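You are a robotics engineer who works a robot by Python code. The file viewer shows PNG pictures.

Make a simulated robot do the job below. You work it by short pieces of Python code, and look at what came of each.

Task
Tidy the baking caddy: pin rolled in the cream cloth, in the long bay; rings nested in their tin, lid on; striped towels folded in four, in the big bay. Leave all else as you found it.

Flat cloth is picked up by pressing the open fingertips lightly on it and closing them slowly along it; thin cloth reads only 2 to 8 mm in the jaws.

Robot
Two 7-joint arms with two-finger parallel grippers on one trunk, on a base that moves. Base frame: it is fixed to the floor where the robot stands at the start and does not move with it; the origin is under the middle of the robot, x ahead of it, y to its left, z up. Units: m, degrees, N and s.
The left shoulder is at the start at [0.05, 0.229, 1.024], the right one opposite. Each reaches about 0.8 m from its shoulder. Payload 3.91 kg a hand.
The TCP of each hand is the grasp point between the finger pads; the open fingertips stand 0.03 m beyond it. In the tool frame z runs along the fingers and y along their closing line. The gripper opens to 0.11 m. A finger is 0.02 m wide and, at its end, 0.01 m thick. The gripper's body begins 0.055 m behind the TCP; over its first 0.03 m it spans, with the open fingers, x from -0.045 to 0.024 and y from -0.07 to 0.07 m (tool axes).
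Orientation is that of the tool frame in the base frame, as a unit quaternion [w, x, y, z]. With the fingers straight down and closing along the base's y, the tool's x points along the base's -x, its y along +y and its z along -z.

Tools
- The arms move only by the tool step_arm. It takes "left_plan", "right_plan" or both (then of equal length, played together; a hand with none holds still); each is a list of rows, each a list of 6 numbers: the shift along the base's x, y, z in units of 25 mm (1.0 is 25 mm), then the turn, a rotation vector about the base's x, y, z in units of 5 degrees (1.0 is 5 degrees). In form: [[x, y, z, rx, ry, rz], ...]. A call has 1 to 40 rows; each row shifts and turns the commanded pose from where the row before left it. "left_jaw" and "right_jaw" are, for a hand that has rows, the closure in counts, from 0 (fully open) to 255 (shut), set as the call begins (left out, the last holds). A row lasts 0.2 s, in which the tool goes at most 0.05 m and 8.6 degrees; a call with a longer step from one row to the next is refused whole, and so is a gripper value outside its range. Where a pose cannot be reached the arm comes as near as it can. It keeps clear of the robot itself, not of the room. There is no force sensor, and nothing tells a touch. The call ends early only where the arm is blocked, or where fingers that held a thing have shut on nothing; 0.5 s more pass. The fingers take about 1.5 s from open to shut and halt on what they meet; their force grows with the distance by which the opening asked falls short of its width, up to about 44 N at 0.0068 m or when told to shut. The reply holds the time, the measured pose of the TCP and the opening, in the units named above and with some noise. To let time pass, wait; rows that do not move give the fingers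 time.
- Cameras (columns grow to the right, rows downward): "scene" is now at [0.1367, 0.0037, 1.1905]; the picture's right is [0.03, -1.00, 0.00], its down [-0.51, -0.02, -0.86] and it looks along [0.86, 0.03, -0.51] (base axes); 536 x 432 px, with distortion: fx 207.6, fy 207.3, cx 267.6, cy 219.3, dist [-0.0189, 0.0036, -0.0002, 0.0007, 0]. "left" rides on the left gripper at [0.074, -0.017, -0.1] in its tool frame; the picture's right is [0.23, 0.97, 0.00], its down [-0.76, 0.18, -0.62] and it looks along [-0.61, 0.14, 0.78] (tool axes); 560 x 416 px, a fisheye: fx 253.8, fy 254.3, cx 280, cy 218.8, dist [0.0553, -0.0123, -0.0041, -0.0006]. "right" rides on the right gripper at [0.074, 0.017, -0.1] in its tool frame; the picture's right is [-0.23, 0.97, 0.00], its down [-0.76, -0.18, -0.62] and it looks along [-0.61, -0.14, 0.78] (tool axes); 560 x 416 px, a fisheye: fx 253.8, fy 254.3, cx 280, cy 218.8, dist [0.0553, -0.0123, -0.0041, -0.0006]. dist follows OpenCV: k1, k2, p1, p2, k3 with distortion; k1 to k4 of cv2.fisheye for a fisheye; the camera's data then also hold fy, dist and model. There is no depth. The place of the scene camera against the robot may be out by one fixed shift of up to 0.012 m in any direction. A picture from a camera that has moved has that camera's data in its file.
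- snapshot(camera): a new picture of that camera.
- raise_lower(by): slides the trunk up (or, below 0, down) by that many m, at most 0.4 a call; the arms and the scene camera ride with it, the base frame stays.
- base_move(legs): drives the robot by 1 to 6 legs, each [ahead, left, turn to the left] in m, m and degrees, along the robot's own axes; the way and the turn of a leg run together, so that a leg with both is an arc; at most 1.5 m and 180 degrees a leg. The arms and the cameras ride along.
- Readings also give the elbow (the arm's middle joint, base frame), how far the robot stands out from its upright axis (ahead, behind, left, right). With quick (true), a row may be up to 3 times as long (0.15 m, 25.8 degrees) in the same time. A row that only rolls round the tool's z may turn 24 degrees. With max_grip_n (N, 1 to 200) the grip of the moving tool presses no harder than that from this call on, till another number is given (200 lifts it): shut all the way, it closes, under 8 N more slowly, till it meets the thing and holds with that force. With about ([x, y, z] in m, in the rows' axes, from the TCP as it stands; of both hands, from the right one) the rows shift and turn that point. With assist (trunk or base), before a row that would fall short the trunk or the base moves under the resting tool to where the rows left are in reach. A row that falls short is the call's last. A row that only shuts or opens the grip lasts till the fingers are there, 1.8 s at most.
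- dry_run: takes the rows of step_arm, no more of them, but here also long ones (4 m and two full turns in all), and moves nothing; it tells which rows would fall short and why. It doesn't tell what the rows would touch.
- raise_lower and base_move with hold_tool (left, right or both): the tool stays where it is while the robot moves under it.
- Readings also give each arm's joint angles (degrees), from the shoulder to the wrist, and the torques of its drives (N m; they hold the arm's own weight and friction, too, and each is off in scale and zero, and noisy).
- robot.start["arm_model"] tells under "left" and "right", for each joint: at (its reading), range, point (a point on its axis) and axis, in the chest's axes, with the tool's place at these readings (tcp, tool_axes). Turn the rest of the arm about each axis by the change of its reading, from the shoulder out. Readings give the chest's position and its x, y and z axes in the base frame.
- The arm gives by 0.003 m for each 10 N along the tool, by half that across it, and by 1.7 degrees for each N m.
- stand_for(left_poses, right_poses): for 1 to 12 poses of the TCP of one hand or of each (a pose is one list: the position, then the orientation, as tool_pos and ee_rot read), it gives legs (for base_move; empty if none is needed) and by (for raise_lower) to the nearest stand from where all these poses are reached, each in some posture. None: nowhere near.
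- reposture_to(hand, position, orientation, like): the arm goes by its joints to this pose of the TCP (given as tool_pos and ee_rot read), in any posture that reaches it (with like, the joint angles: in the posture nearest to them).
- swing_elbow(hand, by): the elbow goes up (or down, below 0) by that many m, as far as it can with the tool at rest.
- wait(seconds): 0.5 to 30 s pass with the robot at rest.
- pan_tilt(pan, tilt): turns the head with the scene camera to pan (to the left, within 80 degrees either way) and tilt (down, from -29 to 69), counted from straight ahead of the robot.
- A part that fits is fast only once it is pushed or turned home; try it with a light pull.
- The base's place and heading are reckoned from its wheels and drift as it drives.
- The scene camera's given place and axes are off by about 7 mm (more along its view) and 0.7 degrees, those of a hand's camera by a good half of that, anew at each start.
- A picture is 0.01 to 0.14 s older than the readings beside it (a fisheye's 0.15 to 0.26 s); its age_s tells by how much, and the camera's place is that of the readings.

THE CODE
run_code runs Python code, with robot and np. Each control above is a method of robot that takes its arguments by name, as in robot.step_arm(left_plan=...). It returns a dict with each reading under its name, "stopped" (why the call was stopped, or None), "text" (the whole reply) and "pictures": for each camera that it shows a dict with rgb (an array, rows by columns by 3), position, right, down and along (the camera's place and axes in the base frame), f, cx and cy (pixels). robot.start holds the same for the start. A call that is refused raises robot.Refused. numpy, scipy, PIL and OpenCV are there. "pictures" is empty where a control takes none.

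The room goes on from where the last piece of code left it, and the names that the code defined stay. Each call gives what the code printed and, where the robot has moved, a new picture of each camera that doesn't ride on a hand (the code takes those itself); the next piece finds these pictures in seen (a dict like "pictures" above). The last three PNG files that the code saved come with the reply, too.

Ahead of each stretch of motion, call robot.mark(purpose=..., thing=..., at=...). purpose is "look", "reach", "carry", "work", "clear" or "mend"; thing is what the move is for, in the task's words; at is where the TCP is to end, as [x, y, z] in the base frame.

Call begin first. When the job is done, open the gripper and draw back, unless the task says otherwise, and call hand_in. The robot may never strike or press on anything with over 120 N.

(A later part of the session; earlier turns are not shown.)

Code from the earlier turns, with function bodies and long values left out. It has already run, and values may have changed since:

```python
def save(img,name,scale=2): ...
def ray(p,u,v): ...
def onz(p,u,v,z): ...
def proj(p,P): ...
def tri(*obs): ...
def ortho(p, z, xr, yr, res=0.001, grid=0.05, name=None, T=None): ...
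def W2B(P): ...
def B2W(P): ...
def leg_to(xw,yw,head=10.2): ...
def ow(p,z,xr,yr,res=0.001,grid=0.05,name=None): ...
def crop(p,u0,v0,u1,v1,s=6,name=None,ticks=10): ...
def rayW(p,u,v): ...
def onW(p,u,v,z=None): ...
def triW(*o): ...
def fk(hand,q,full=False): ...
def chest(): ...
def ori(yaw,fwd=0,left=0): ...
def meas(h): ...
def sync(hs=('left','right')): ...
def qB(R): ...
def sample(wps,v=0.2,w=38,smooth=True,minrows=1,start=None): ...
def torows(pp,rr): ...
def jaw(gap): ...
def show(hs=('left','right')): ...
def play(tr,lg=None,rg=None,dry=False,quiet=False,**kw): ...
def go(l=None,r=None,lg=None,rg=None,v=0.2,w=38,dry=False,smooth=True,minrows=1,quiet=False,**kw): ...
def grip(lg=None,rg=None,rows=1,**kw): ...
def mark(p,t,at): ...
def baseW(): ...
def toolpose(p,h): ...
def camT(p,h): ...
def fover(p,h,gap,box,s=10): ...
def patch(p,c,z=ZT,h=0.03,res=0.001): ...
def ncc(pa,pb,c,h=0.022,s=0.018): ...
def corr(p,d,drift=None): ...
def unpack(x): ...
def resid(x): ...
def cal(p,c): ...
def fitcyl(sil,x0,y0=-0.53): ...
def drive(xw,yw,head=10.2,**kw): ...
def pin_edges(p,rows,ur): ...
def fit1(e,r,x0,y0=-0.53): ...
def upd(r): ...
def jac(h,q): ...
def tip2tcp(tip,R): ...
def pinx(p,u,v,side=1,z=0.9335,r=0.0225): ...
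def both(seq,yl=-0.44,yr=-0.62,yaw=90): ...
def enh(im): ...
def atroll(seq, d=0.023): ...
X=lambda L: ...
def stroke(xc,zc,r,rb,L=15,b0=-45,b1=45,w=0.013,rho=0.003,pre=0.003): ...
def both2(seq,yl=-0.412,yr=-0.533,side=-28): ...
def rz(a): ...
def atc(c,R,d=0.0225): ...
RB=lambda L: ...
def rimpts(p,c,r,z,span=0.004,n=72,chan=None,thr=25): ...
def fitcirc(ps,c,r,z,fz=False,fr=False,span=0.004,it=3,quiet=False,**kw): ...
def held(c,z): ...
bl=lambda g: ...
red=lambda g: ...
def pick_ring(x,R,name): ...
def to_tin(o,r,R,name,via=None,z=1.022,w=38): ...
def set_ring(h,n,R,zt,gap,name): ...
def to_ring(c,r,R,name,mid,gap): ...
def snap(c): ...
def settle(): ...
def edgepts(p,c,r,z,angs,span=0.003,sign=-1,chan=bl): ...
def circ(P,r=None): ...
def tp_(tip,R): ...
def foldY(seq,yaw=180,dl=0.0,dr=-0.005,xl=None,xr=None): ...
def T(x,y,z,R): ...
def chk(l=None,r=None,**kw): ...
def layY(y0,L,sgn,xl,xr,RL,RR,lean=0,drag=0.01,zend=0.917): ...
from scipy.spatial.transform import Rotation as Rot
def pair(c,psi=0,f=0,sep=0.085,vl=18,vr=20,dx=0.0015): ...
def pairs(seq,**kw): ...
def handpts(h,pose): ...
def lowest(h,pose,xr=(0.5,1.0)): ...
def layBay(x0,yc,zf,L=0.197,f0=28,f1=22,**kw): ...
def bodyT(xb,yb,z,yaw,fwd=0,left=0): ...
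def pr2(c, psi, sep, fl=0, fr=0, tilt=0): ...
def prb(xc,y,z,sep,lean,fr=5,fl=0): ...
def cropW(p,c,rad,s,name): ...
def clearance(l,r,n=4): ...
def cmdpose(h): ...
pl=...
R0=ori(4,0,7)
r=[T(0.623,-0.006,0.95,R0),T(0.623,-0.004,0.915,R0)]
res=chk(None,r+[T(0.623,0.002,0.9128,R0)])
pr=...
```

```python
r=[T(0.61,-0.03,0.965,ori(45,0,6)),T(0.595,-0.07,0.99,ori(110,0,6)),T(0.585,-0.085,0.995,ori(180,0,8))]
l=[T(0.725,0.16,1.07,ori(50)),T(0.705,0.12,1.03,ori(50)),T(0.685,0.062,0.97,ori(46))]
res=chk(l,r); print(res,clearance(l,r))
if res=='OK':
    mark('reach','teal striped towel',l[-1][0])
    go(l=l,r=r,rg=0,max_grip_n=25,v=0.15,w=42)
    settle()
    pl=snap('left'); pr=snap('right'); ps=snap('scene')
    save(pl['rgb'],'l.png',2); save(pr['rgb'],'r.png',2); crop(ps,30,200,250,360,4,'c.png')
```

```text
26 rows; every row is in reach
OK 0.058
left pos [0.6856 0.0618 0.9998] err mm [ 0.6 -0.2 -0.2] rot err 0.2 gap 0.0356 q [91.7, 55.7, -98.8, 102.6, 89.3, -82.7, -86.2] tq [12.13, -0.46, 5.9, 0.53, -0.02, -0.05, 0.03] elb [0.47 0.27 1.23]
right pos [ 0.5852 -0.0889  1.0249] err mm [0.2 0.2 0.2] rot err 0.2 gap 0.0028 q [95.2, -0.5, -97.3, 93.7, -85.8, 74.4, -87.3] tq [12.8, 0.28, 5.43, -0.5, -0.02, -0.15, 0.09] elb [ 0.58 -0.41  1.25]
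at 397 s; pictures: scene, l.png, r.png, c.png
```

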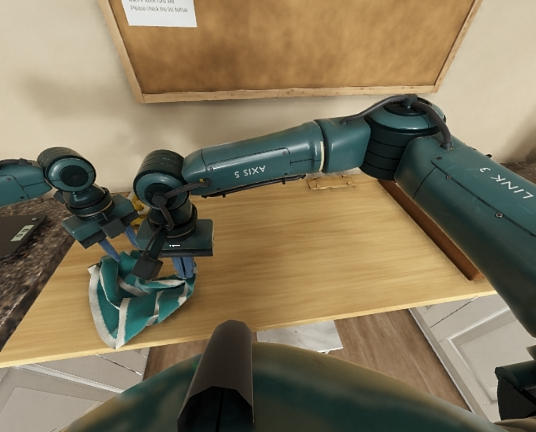

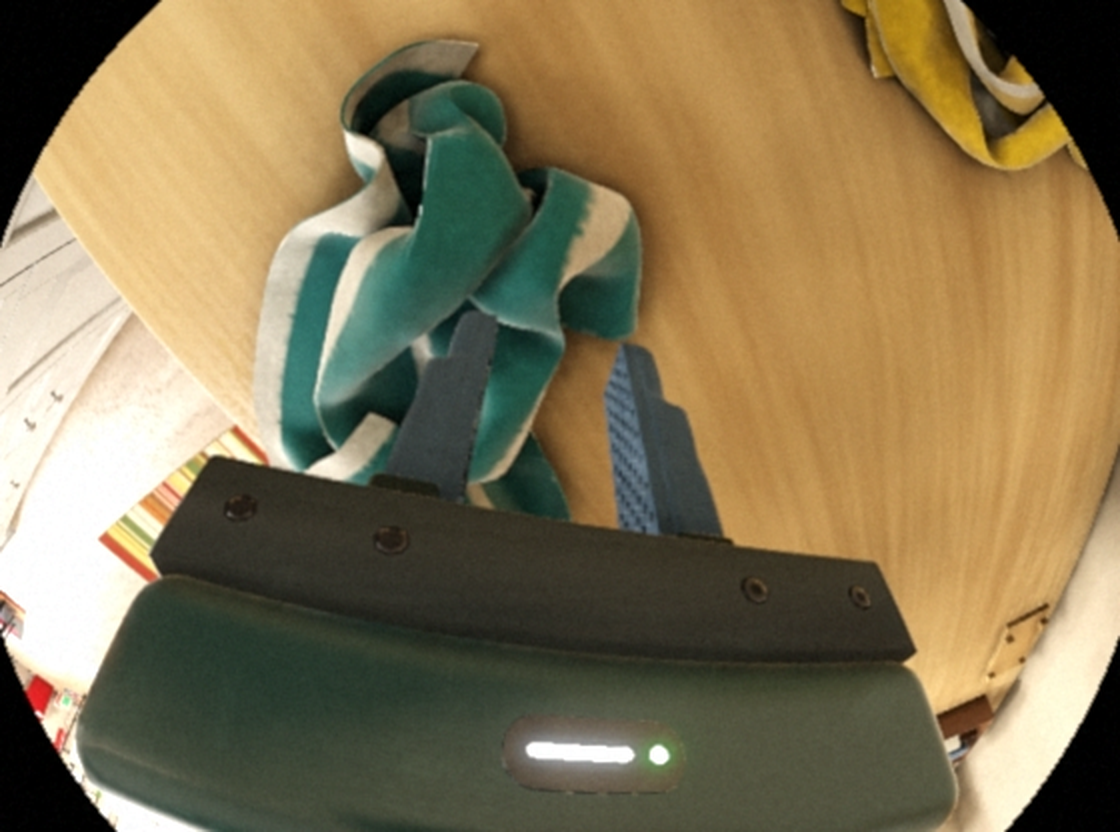

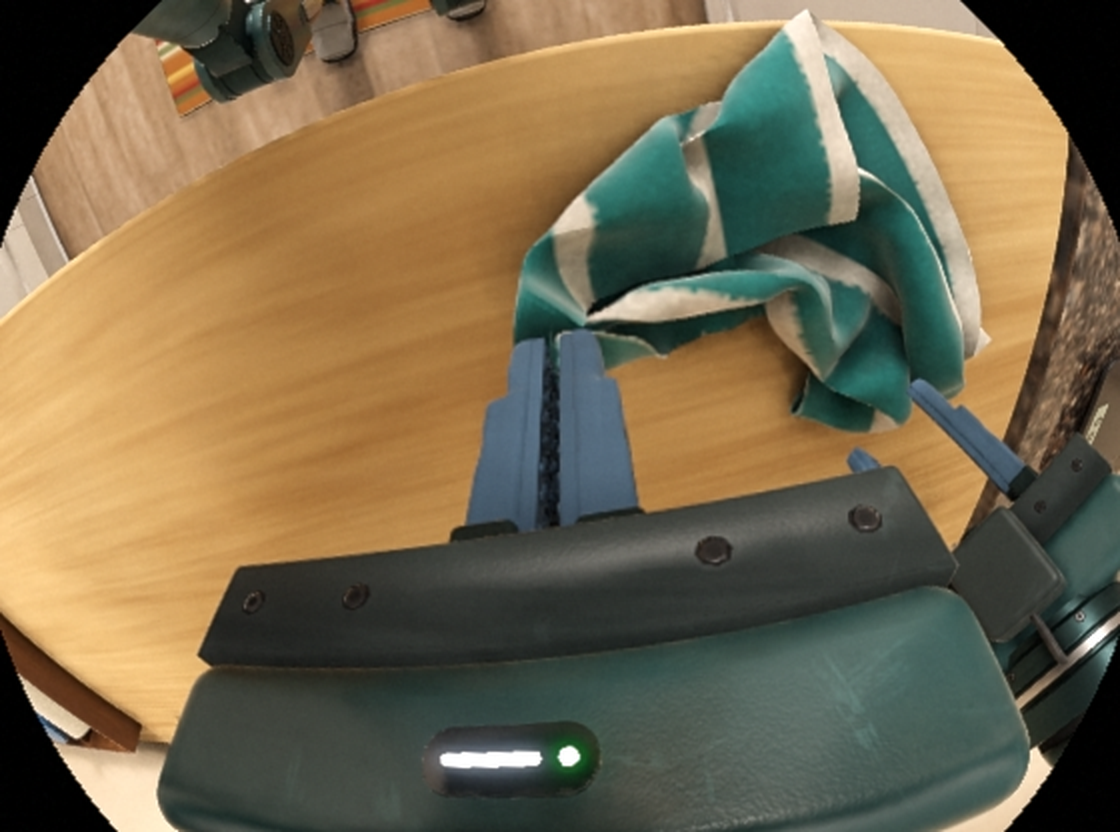

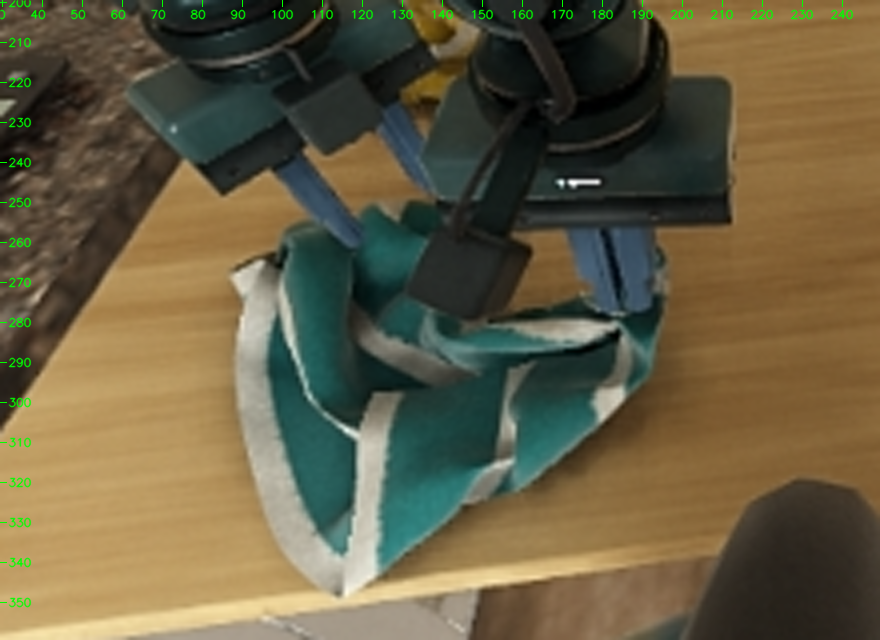

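```python
crop(pr,370,130,500,230,8,'a.png'); crop(pl,230,60,350,200,8,'b.png'); ow(pl,0.915,(0.55,0.76),(-0.06,0.22),res=0.0003,grid=0.02,name='c.png')
print(triW((pl,318,167),(pr,397,206)),triW((pl,239,22),(pr,494,170)))
```

```text
(array([0.7009, 0.035 , 0.921 ]), [0.0065, 0.0065]) (array([0.6921, 0.1643, 0.93  ]), [0.0239, 0.0239])
at 397 s; pictures: a.png, b.png, c.png
```

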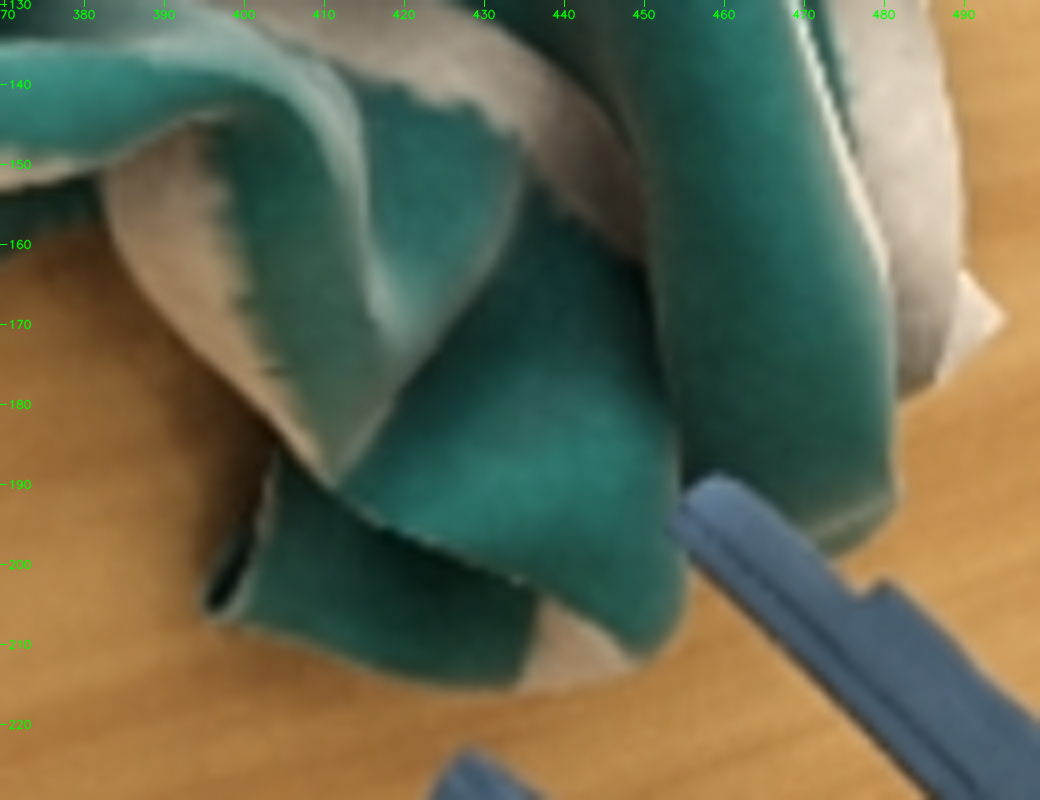

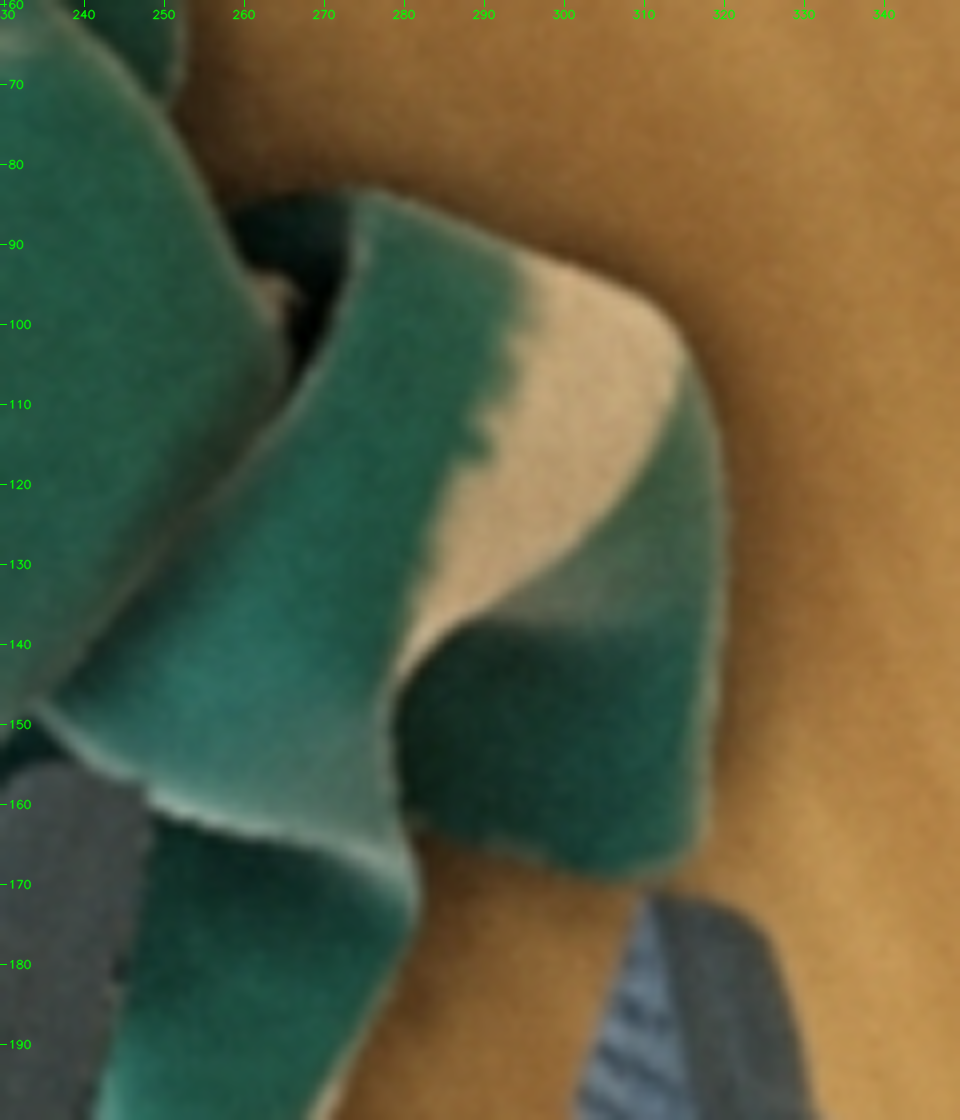

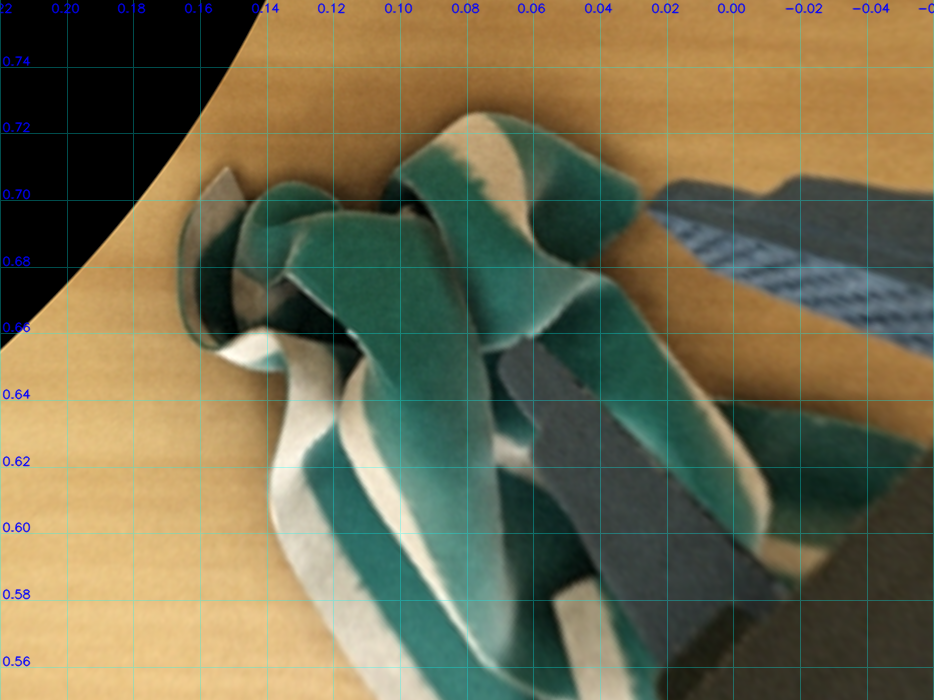

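```python
print('ridge',triW((pl,281,168),(pr,411,190)))
print('stripe top',triW((pl,290,137),(pr,437,204)))
print('stripe at fold',triW((pl,315,104),(pr,434,215)))
print('apex',triW((pl,317,166),(pr,397,206)),onW(pl,317,166,0.915),onW(pr,397,206,0.915))
print('W1',triW((pl,197,211),(pr,428,110),(ps,130,297)))
print('W2',onW(pl,239,22,0.915),onW(pl,231,38,0.912),onW(pr,495,169,0.93),onW(ps,87.5,267,0.93))
```

```text
ridge (array([0.6774, 0.0494, 0.926 ]), [0.0046, 0.0046])
stripe top (array([0.6963, 0.0754, 0.9419]), [0.0071, 0.0071])
stripe at fold (array([0.7215, 0.0837, 0.9319]), [0.0059, 0.0059])
apex (array([0.7009, 0.0355, 0.9205]), [0.006, 0.006]) [0.70438597 0.02799924 0.915     ] [0.70007459 0.04182009 0.915     ]
W1 (array([0.5895, 0.0534, 0.9286]), [0.0082, 0.0118, 0.0048])
W2 [0.71011044 0.15170798 0.915     ] [0.69929129 0.14567696 0.912     ] [0.67511992 0.18498449 0.93      ] [0.68133124 0.17386445 0.93      ]
at 397 s; pictures: none, as the robot has not moved
```

```python
RLt=ori(58)
l=[T(0.718,0.033,0.955,ori(54)),T(0.722,0.030,0.929,RLt),T(0.707,0.039,0.925,RLt),T(0.707,0.039,0.9112,RLt)]
res=chk(l); print(res,clearance(l,[cmdpose('right')]*4))
if res=='OK':
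    go(l=l,v=0.06)
    go(l=[T(0.694,0.0465,0.9112,RLt)],lg=0,max_grip_n=7.5,v=0.0095,smooth=False)
    grip(lg=0,max_grip_n=25)
    pl=snap('left'); pr=snap('right'); save(pl['rgb'],'l.png',2); crop(pr,350,110,510,240,6,'a.png')
```

```text
5 rows; every row is in reach
OK 0.059
left pos [0.7075 0.0387 0.9437] err mm [ 0.5 -0.3  2.5] rot err 0.2 gap 0.0356 q [86.6, 48.5, -101.8, 95.0, 86.6, -75.9, -73.9] tq [11.92, -0.55, 4.22, 0.59, 0.1, 0.04, 0.06] elb [0.5  0.24 1.21]
left pos [0.6945 0.0455 0.9437] err mm [ 0.5 -1.   2.5] rot err 0.3 gap 0.0064 q [86.6, 51.2, -101.9, 98.7, 85.4, -75.7, -72.8] tq [10.89, 0.63, 3.8, 0.87, -0.04, 0.03, 0.04] elb [0.49 0.25 1.21]
left pos [0.6943 0.0458 0.9437] err mm [ 0.3 -0.7  2.5] rot err 0.3 gap 0.0024 q [86.6, 51.3, -101.9, 98.7, 85.4, -75.6, -72.8] tq [10.54, 0.77, 4.05, 0.27, 0.03, -0.04, 0.0] elb [0.49 0.25 1.21]
at 402 s; pictures: scene, l.png, a.png
```

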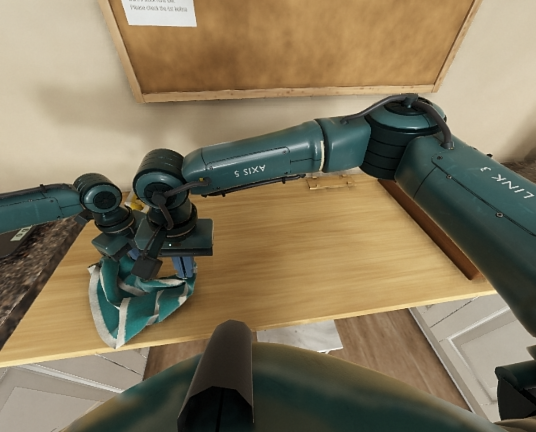

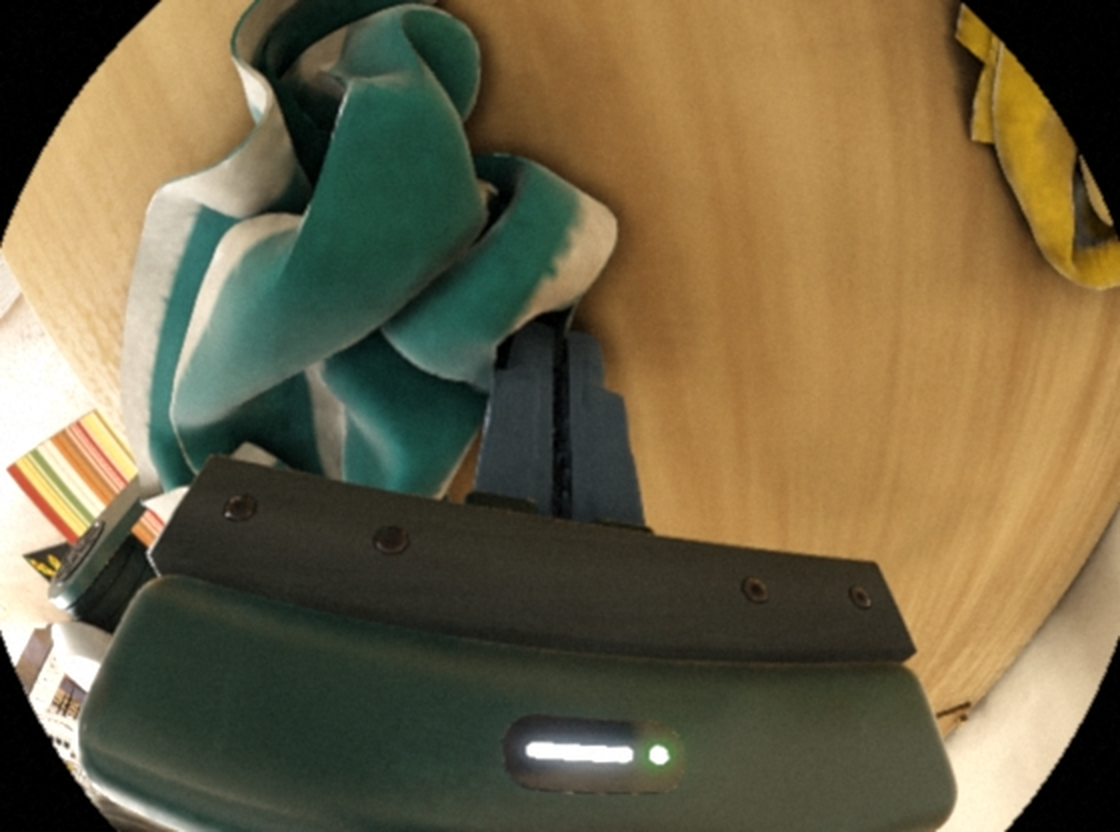

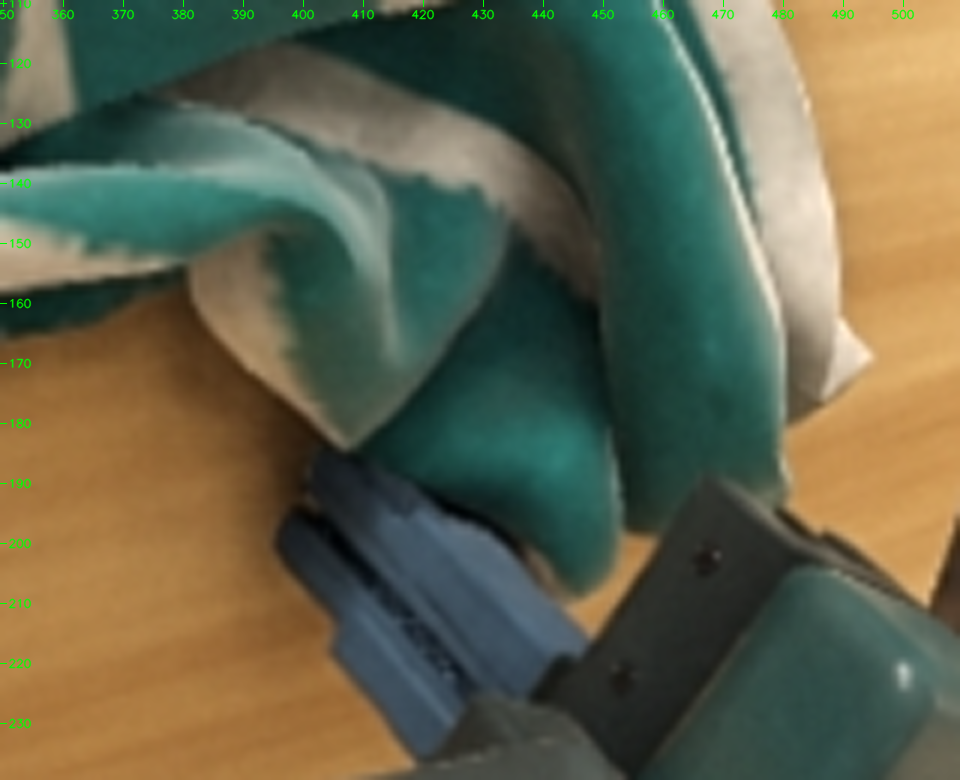

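```python
l=[T(0.69,0.05,1.0,ori(85,2)),T(0.65,0.03,1.13,ori(130,10)),T(0.62,-0.05,1.26,ori(180,18))]
r=[T(0.59,-0.11,1.04,ori(180,4,6)),T(0.60,-0.19,1.14,ori(180,10,3)),T(0.62,-0.31,1.26,ori(180,18))]
res=chk(l,r); print(res,clearance(l,r))
if res=='OK':
    mark('work','teal striped towel',l[-1][0])
    go(l=l,r=r,v=0.17,w=42)
    settle()
    pl=snap('left'); pr=snap('right'); ps=snap('scene')
    save(pl['rgb'],'l.png',1); save(pr['rgb'],'r.png',1); save(ps['rgb'],'s.png',2)
```

```text
19 rows; every row is in reach
OK 0.063
left pos [ 0.6108 -0.0502  1.2886] err mm [ 0.  -0.2  0.1] rot err 0.2 gap 0.0024 q [126.4, 43.2, -84.0, 111.7, 109.6, -102.2, 72.1] tq [10.76, -2.32, 4.27, -3.0, -0.22, -0.08, 0.1] elb [0.47 0.22 1.37]
right pos [ 0.611  -0.3104  1.2885] err mm [ 0.3 -0.4 -0. ] rot err 0.4 gap 0.0028 q [123.8, 33.5, -81.5, 107.5, -71.5, 102.0, -104.1] tq [10.98, -1.18, 3.84, -3.09, -0.35, -0.1, 0.1] elb [ 0.49 -0.59  1.38]
at 407 s; pictures: scene, l.png, r.png, s.png
```

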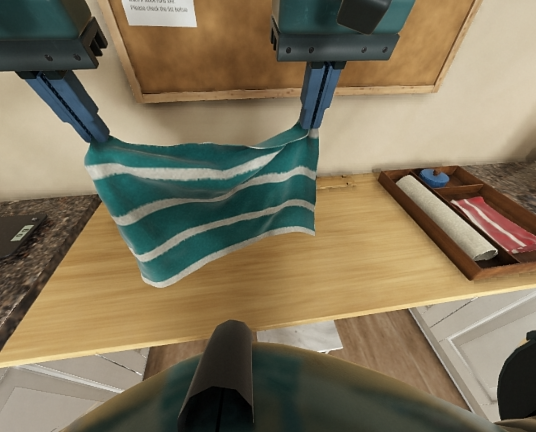

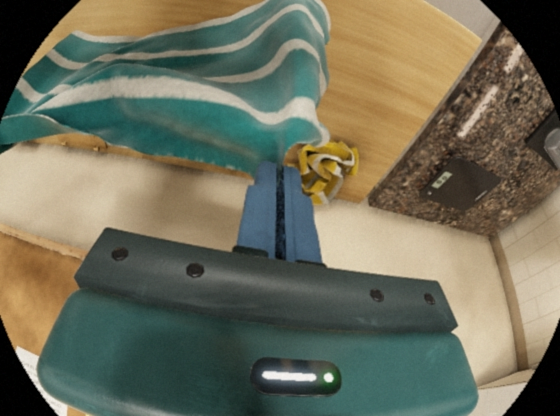

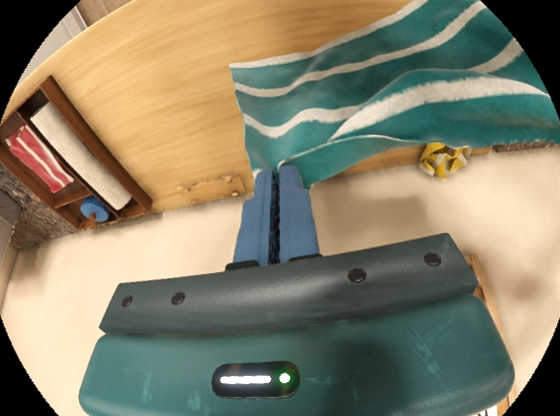

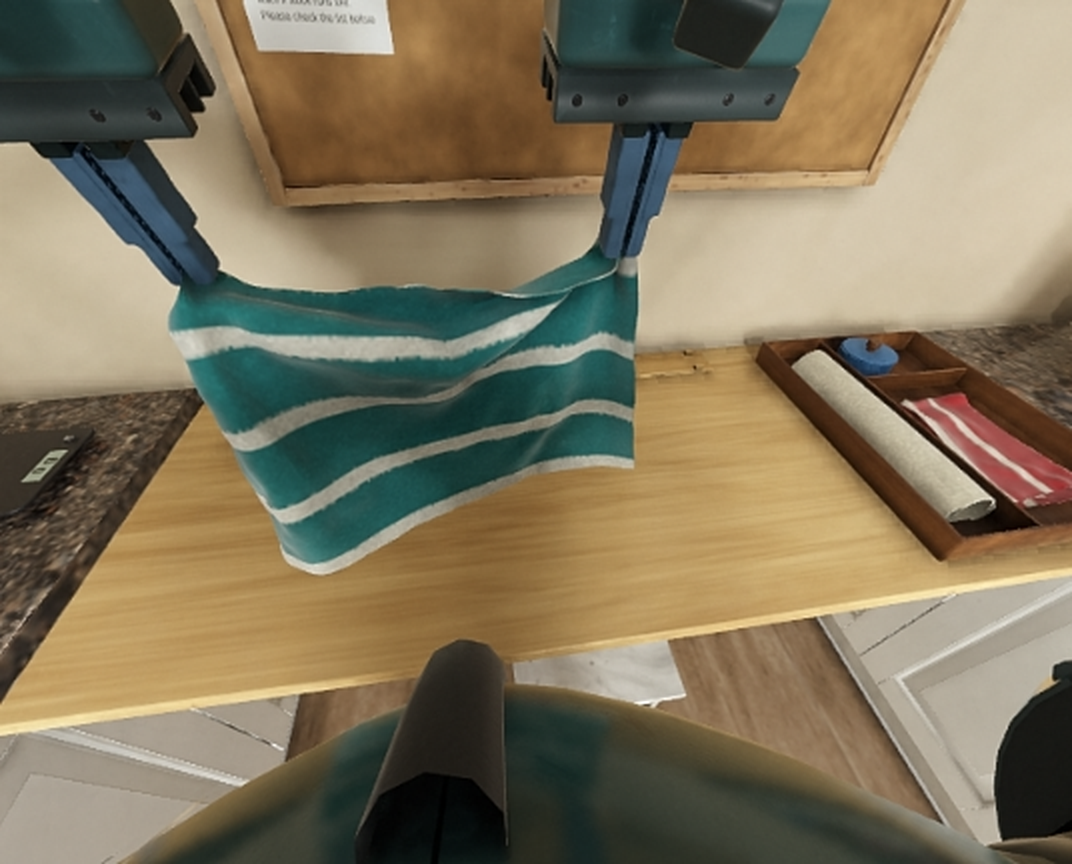

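```python
print('bottom right',triW((pr,230,64),(ps,317,234),(pl,75,31)))
print('bottom left',triW((pl,310,0),(ps,160,287)))
# top edge length in the hands' plane
def onX(p,u,v,x):
    o,d=rayW(p,u,v); return o+d*(x-o[0])/d[0]
pts=[(109,136),(130,142),(160,146),(200,144),(240,145),(262,144),(282,133),(300,123)]
Q=np.array([onX(ps,u,v,0.622) for u,v in pts]); print(Q.round(3),np.linalg.norm(np.diff(Q,axis=0),axis=1).sum())
for uv in [(160,287),(200,262),(260,236),(317,234)]: print(onX(ps,*uv,0.62).round(3))
```

```text
bottom right (array([ 0.6207, -0.3628,  1.0331]), [0.0035, 0.0033, 0.002])
bottom left (array([ 0.5604, -0.0432,  0.9972]), [0.0021, 0.0021])
[[ 0.622 -0.063  1.258]
 [ 0.622 -0.083  1.249]
 [ 0.622 -0.117  1.241]
 [ 0.622 -0.168  1.24 ]
 [ 0.622 -0.22   1.235]
 [ 0.622 -0.251  1.234]
 [ 0.622 -0.278  1.248]
 [ 0.622 -0.302  1.26 ]] 0.24844166051387073
[0.62  0.002 0.899]
[ 0.62  -0.111  0.98 ]
[ 0.62  -0.243  1.044]
[ 0.62  -0.365  1.029]
at 407 s; pictures: none, as the robot has not moved
```

```python
yl,yr=-0.085,-0.356
PL=[(0.76,0.32,24),(0.86,0.285,28),(0.845,0.261,27),(0.79,0.248,23),(0.68,0.139,15),(0.57,0.03,8),(0.54,0.012,6),(0.522,0.005,5)]
PR=[(0.76,0.29,24),(0.86,0.25,28),(0.845,0.225,27),(0.79,0.212,23),(0.695,0.121,15),(0.60,0.03,8),(0.572,0.012,6),(0.553,0.005,5)]
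l=[T(x,yl,0.911+h_,ori(180,f)) for x,h_,f in PL]; r=[T(x,yr,0.911+h_,ori(180,f)) for x,h_,f in PR]
res=chk(l,r); print(res)
if res=='OK':
    mark('work','teal striped towel',l[-1][0])
    go(l=l[:2],r=r[:2],v=0.17,quiet=True)
    go(l=l[2:],r=r[2:],v=0.13)
    settle()
    pl=snap('left'); pr=snap('right'); ps=snap('scene')
    save(pl['rgb'],'l.png',1); save(pr['rgb'],'r.png',1); ow(ps,0.911,(0.45,0.95),(-0.52,0.08),res=0.0007,name='a.png')
```

```text
20 rows; every row is in reach
OK
left pos [ 0.5193 -0.0855  0.9461] err mm [-0.1 -0.5  0.2] rot err 0.2 gap 0.0024 q [88.7, 39.1, -110.6, 135.6, 68.5, -76.8, 100.6] tq [9.6, 0.49, 3.83, 1.88, 0.09, -0.09, 0.05] elb [0.53 0.2  1.21]
right pos [ 0.5507 -0.3569  0.9461] err mm [ 0.3 -0.9  0.2] rot err 0.2 gap 0.0028 q [87.0, 46.3, -107.2, 131.1, -109.9, 76.6, -92.7] tq [9.85, -0.09, 4.43, 1.11, 0.12, -0.09, -0.02] elb [ 0.49 -0.65  1.21]
at 416 s; pictures: scene, l.png, r.png, a.png
```

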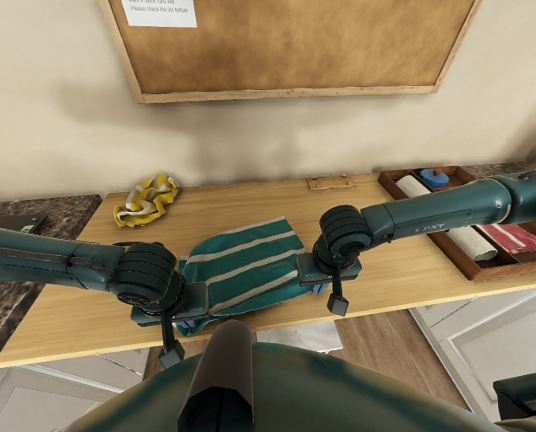

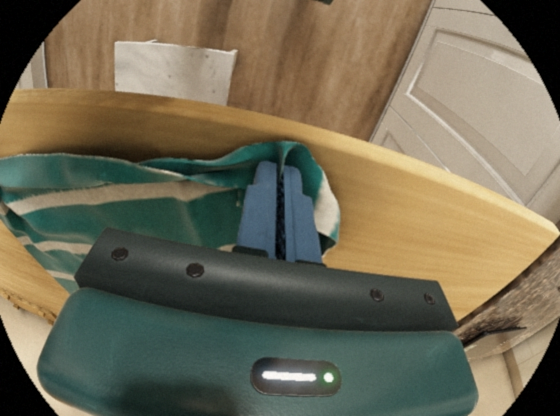

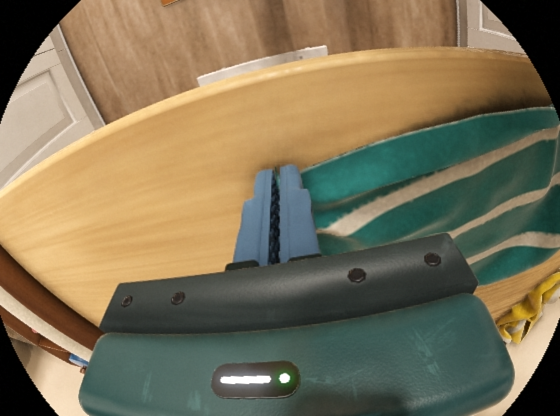

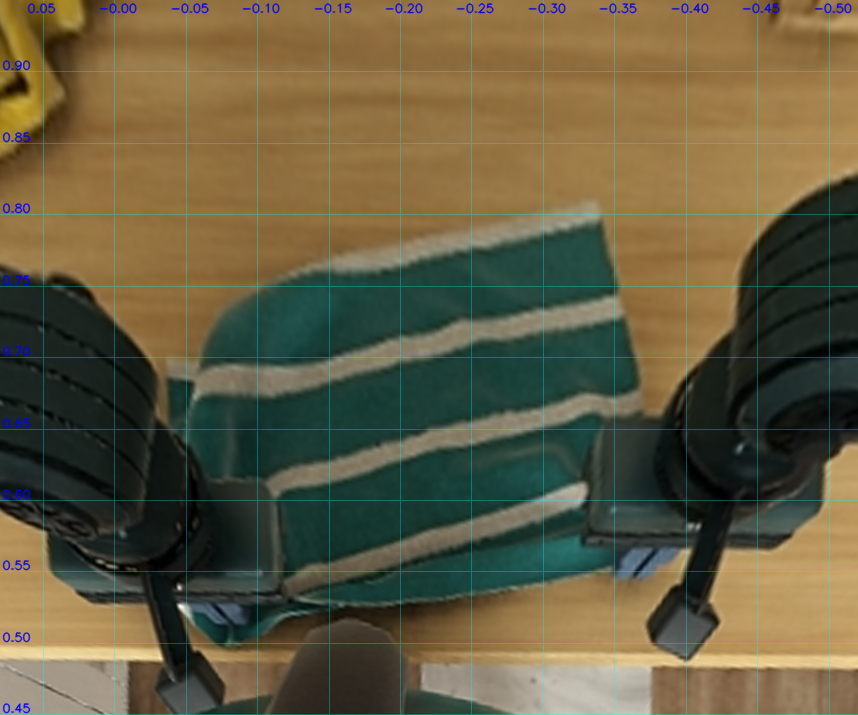

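```python
mark('clear','teal striped towel',np.array([0.53,-0.09,1.0]))
grip(lg=0.036,rg=0.036)
l=[T(0.522,-0.085,0.96,ori(180,4)),T(0.52,-0.10,0.985,ori(184,2)),T(0.525,-0.18,0.97,ori(192,0))]
r=[T(0.553,-0.356,0.96,ori(180,4)),T(0.70,-0.30,0.985,ori(184,6)),T(0.755,-0.14,0.965,ori(192,8))]
res=chk(l,r); print(res,clearance(l,r))
if res=='OK':
    mark('reach','teal striped towel',l[-1][0])
    go(l=l,r=r,v=0.17)
    settle()
    pl=snap('left'); pr=snap('right'); ps=snap('scene')
    ow(pl,0.911,(0.46,0.70),(-0.42,0.02),res=0.0005,grid=0.02,name='a.png'); ow(pr,0.911,(0.62,0.86),(-0.42,0.02),res=0.0005,grid=0.02,name='b.png'); ow(ps,0.911,(0.46,0.86),(-0.42,0.02),res=0.0005,name='c.png')
```

```text
left pos [ 0.5193 -0.0853  0.9462] err mm [-0.1 -0.3  0.3] rot err 0.1 gap 0.0354 q [88.7, 39.1, -110.5, 135.6, 68.6, -76.8, 100.6] tq [10.2, -0.33, 4.3, 1.66, 0.0, -0.03, 0.05] elb [0.53 0.2  1.21]
right pos [ 0.551  -0.3569  0.9463] err mm [ 0.6 -0.9  0.4] rot err 0.2 gap 0.0358 q [87.0, 46.3, -107.2, 131.1, -109.9, 76.6, -92.7] tq [10.16, -0.36, 4.23, 1.24, 0.01, -0.1, 0.0] elb [ 0.49 -0.65  1.21]
12 rows; every row is in reach
OK 0.043
left pos [ 0.5253 -0.1812  0.9998] err mm [ 0.3 -1.2 -0.2] rot err 0.2 gap 0.0356 q [92.4, 20.3, -100.0, 123.1, 86.8, -81.3, 115.6] tq [12.02, 0.51, 5.79, 0.93, 0.06, -0.04, -0.01] elb [0.57 0.11 1.24]
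right pos [ 0.7509 -0.1411  0.9954] err mm [ 0.1 -1.1  0.7] rot err 0.1 gap 0.0358 q [89.0, -2.8, -97.7, 62.7, -94.6, 79.5, -126.4] tq [15.5, -0.29, 4.71, -0.6, -0.16, -0.19, 0.04] elb [ 0.58 -0.4   1.22]
at 420 s; pictures: scene, a.png, b.png, c.png
```

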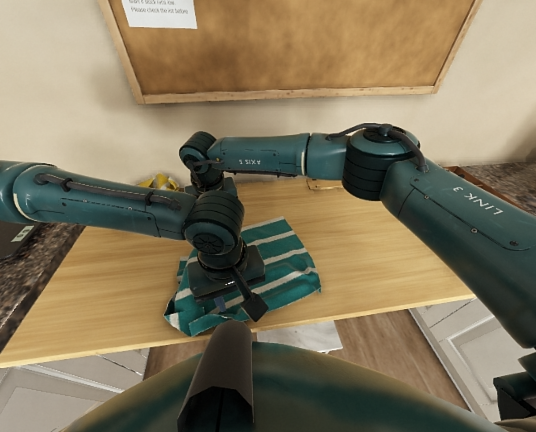

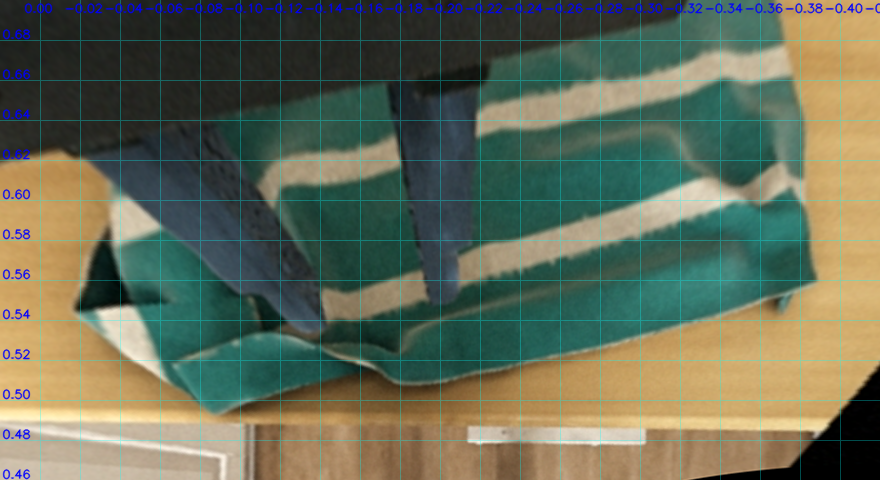

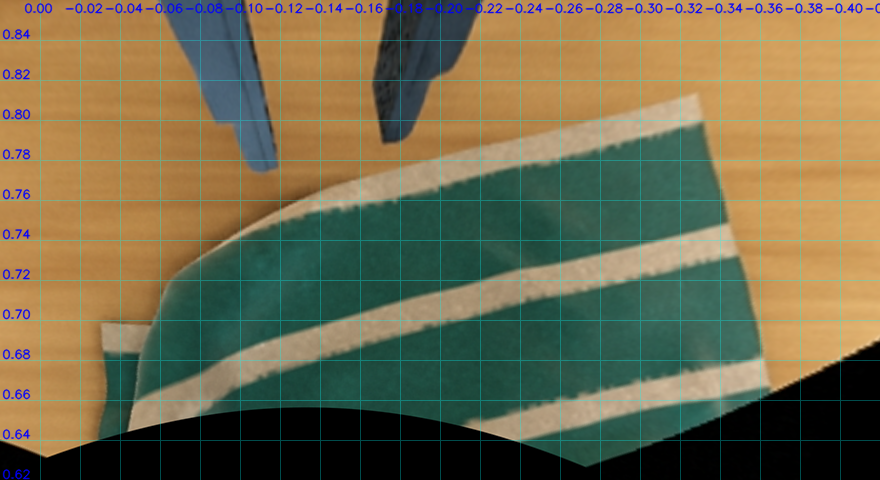

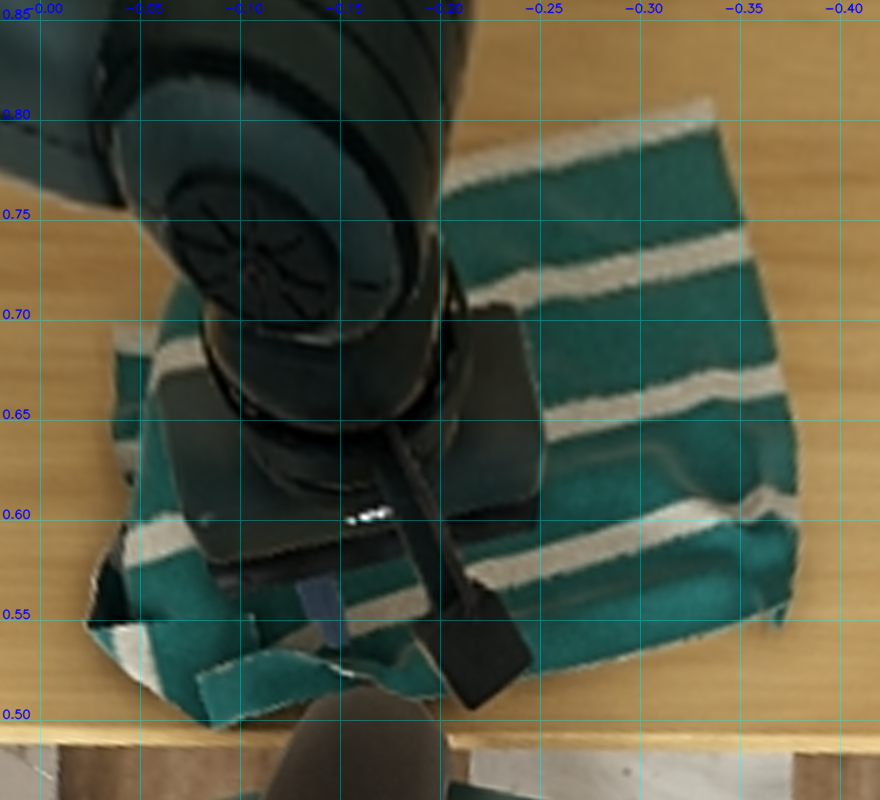

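```python
Qs=Rot.from_euler('z',13.5,degrees=True)
RL=Qs*ori(180,0); RR=Qs*ori(180,5)
l=[T(0.534,-0.180,0.935,RL),T(0.533,-0.180,0.9088,RL)]; r=[T(0.748,-0.129,0.935,RR),T(0.748,-0.129,0.9098,RR)]
res=chk(l,r); print(res,clearance(l,r))
if res=='OK':
    go(l=l,r=r,v=0.08)
    grip(lg=0,rg=0,max_grip_n=7.5)
    pl=snap('left'); pr=snap('right'); save(pl['rgb'],'l.png',1); save(pr['rgb'],'r.png',1)
```

```text
4 rows; every row is in reach
OK 0.071
left pos [ 0.5335 -0.181   0.9429] err mm [ 0.5 -1.   4.1] rot err 0.3 gap 0.0356 q [87.2, 19.3, -106.3, 118.9, 79.2, -76.6, 115.5] tq [8.95, -1.19, 2.52, 0.63, 0.12, 0.43, 0.02] elb [0.58 0.11 1.21]
right pos [ 0.7452 -0.1307  0.9424] err mm [-0.2 -1.1  2.7] rot err 0.3 gap 0.0358 q [83.5, -5.6, -99.8, 57.0, -94.5, 75.4, -130.3] tq [13.07, -0.85, 3.26, 0.09, 0.09, -0.21, 0.06] elb [ 0.57 -0.39  1.19]
left pos [ 0.5332 -0.1809  0.9431] err mm [ 0.2 -0.9  4.3] rot err 0.2 gap 0.0036 q [87.2, 19.6, -106.1, 119.2, 79.0, -76.5, 115.6] tq [8.65, 0.35, 2.3, 0.81, -0.04, 0.03, -0.01] elb [0.58 0.11 1.21]
right pos [ 0.7458 -0.1303  0.9422] err mm [ 0.3 -0.7  2.5] rot err 0.3 gap 0.0022 q [83.6, -5.9, -99.8, 56.4, -94.4, 75.7, -130.5] tq [13.76, -1.48, 3.07, 0.17, 0.08, -0.13, 0.01] elb [ 0.58 -0.38  1.19]
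at 424 s; pictures: scene, l.png, r.png
```

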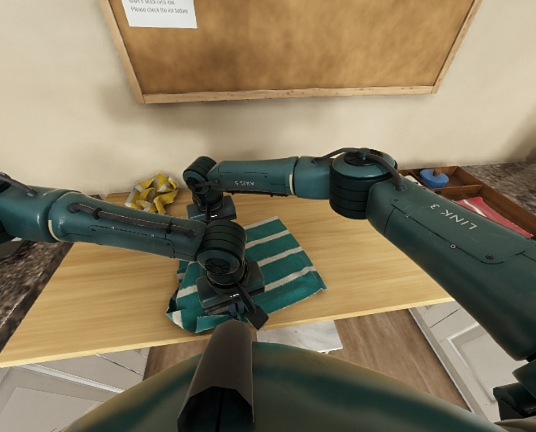

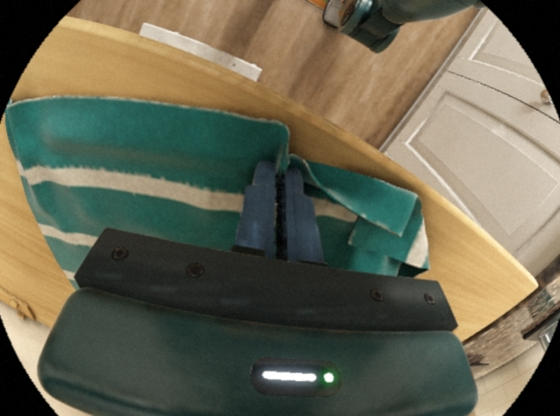

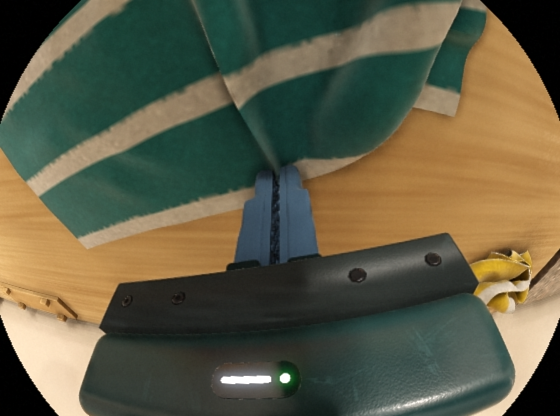

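```python
sep=0.2215
seq=[pr2((0.641,-0.158,0.97),12,sep,0,5),pr2((0.65,-0.19,1.09),-20,sep,0,4,2),pr2((0.65,-0.22,1.15),-58,sep,0,2,6),pr2((0.63,-0.24,1.16),-90,sep,0,0,8)]
l=[a_[0] for a_ in seq]; r=[a_[1] for a_ in seq]
res=chk(l,r); print(res,clearance(l,r))
if res=='OK':
    mark('work','teal striped towel',l[-1][0])
    go(l=l,r=r,lg=0,rg=0,max_grip_n=25,v=0.16,w=42)
    settle()
    pl=snap('left'); pr=snap('right'); ps=snap('scene')
    save(pl['rgb'],'l.png',2); save(pr['rgb'],'r.png',2); crop(ps,140,120,360,320,4,'c.png')
```

```text
17 rows; every row is in reach
OK 0.065
left pos [ 0.6258 -0.1304  1.1896] err mm [-0.  -1.1 -0.1] rot err 0.3 gap 0.0028 q [105.0, 29.3, -78.3, 108.4, 100.7, -102.2, -8.2] tq [12.94, 0.17, 5.2, -1.24, -0.06, -0.08, 0.01] elb [0.55 0.16 1.3 ]
right pos [ 0.6254 -0.3515  1.1901] err mm [-0.4 -0.8  0.4] rot err 0.2 gap 0.0024 q [113.3, 41.8, -88.0, 112.6, -74.7, 96.7, -19.0] tq [11.41, -1.98, 4.94, -2.54, -0.11, -0.05, -0.02] elb [ 0.49 -0.63  1.32]
at 429 s; pictures: scene, l.png, r.png, c.png
```

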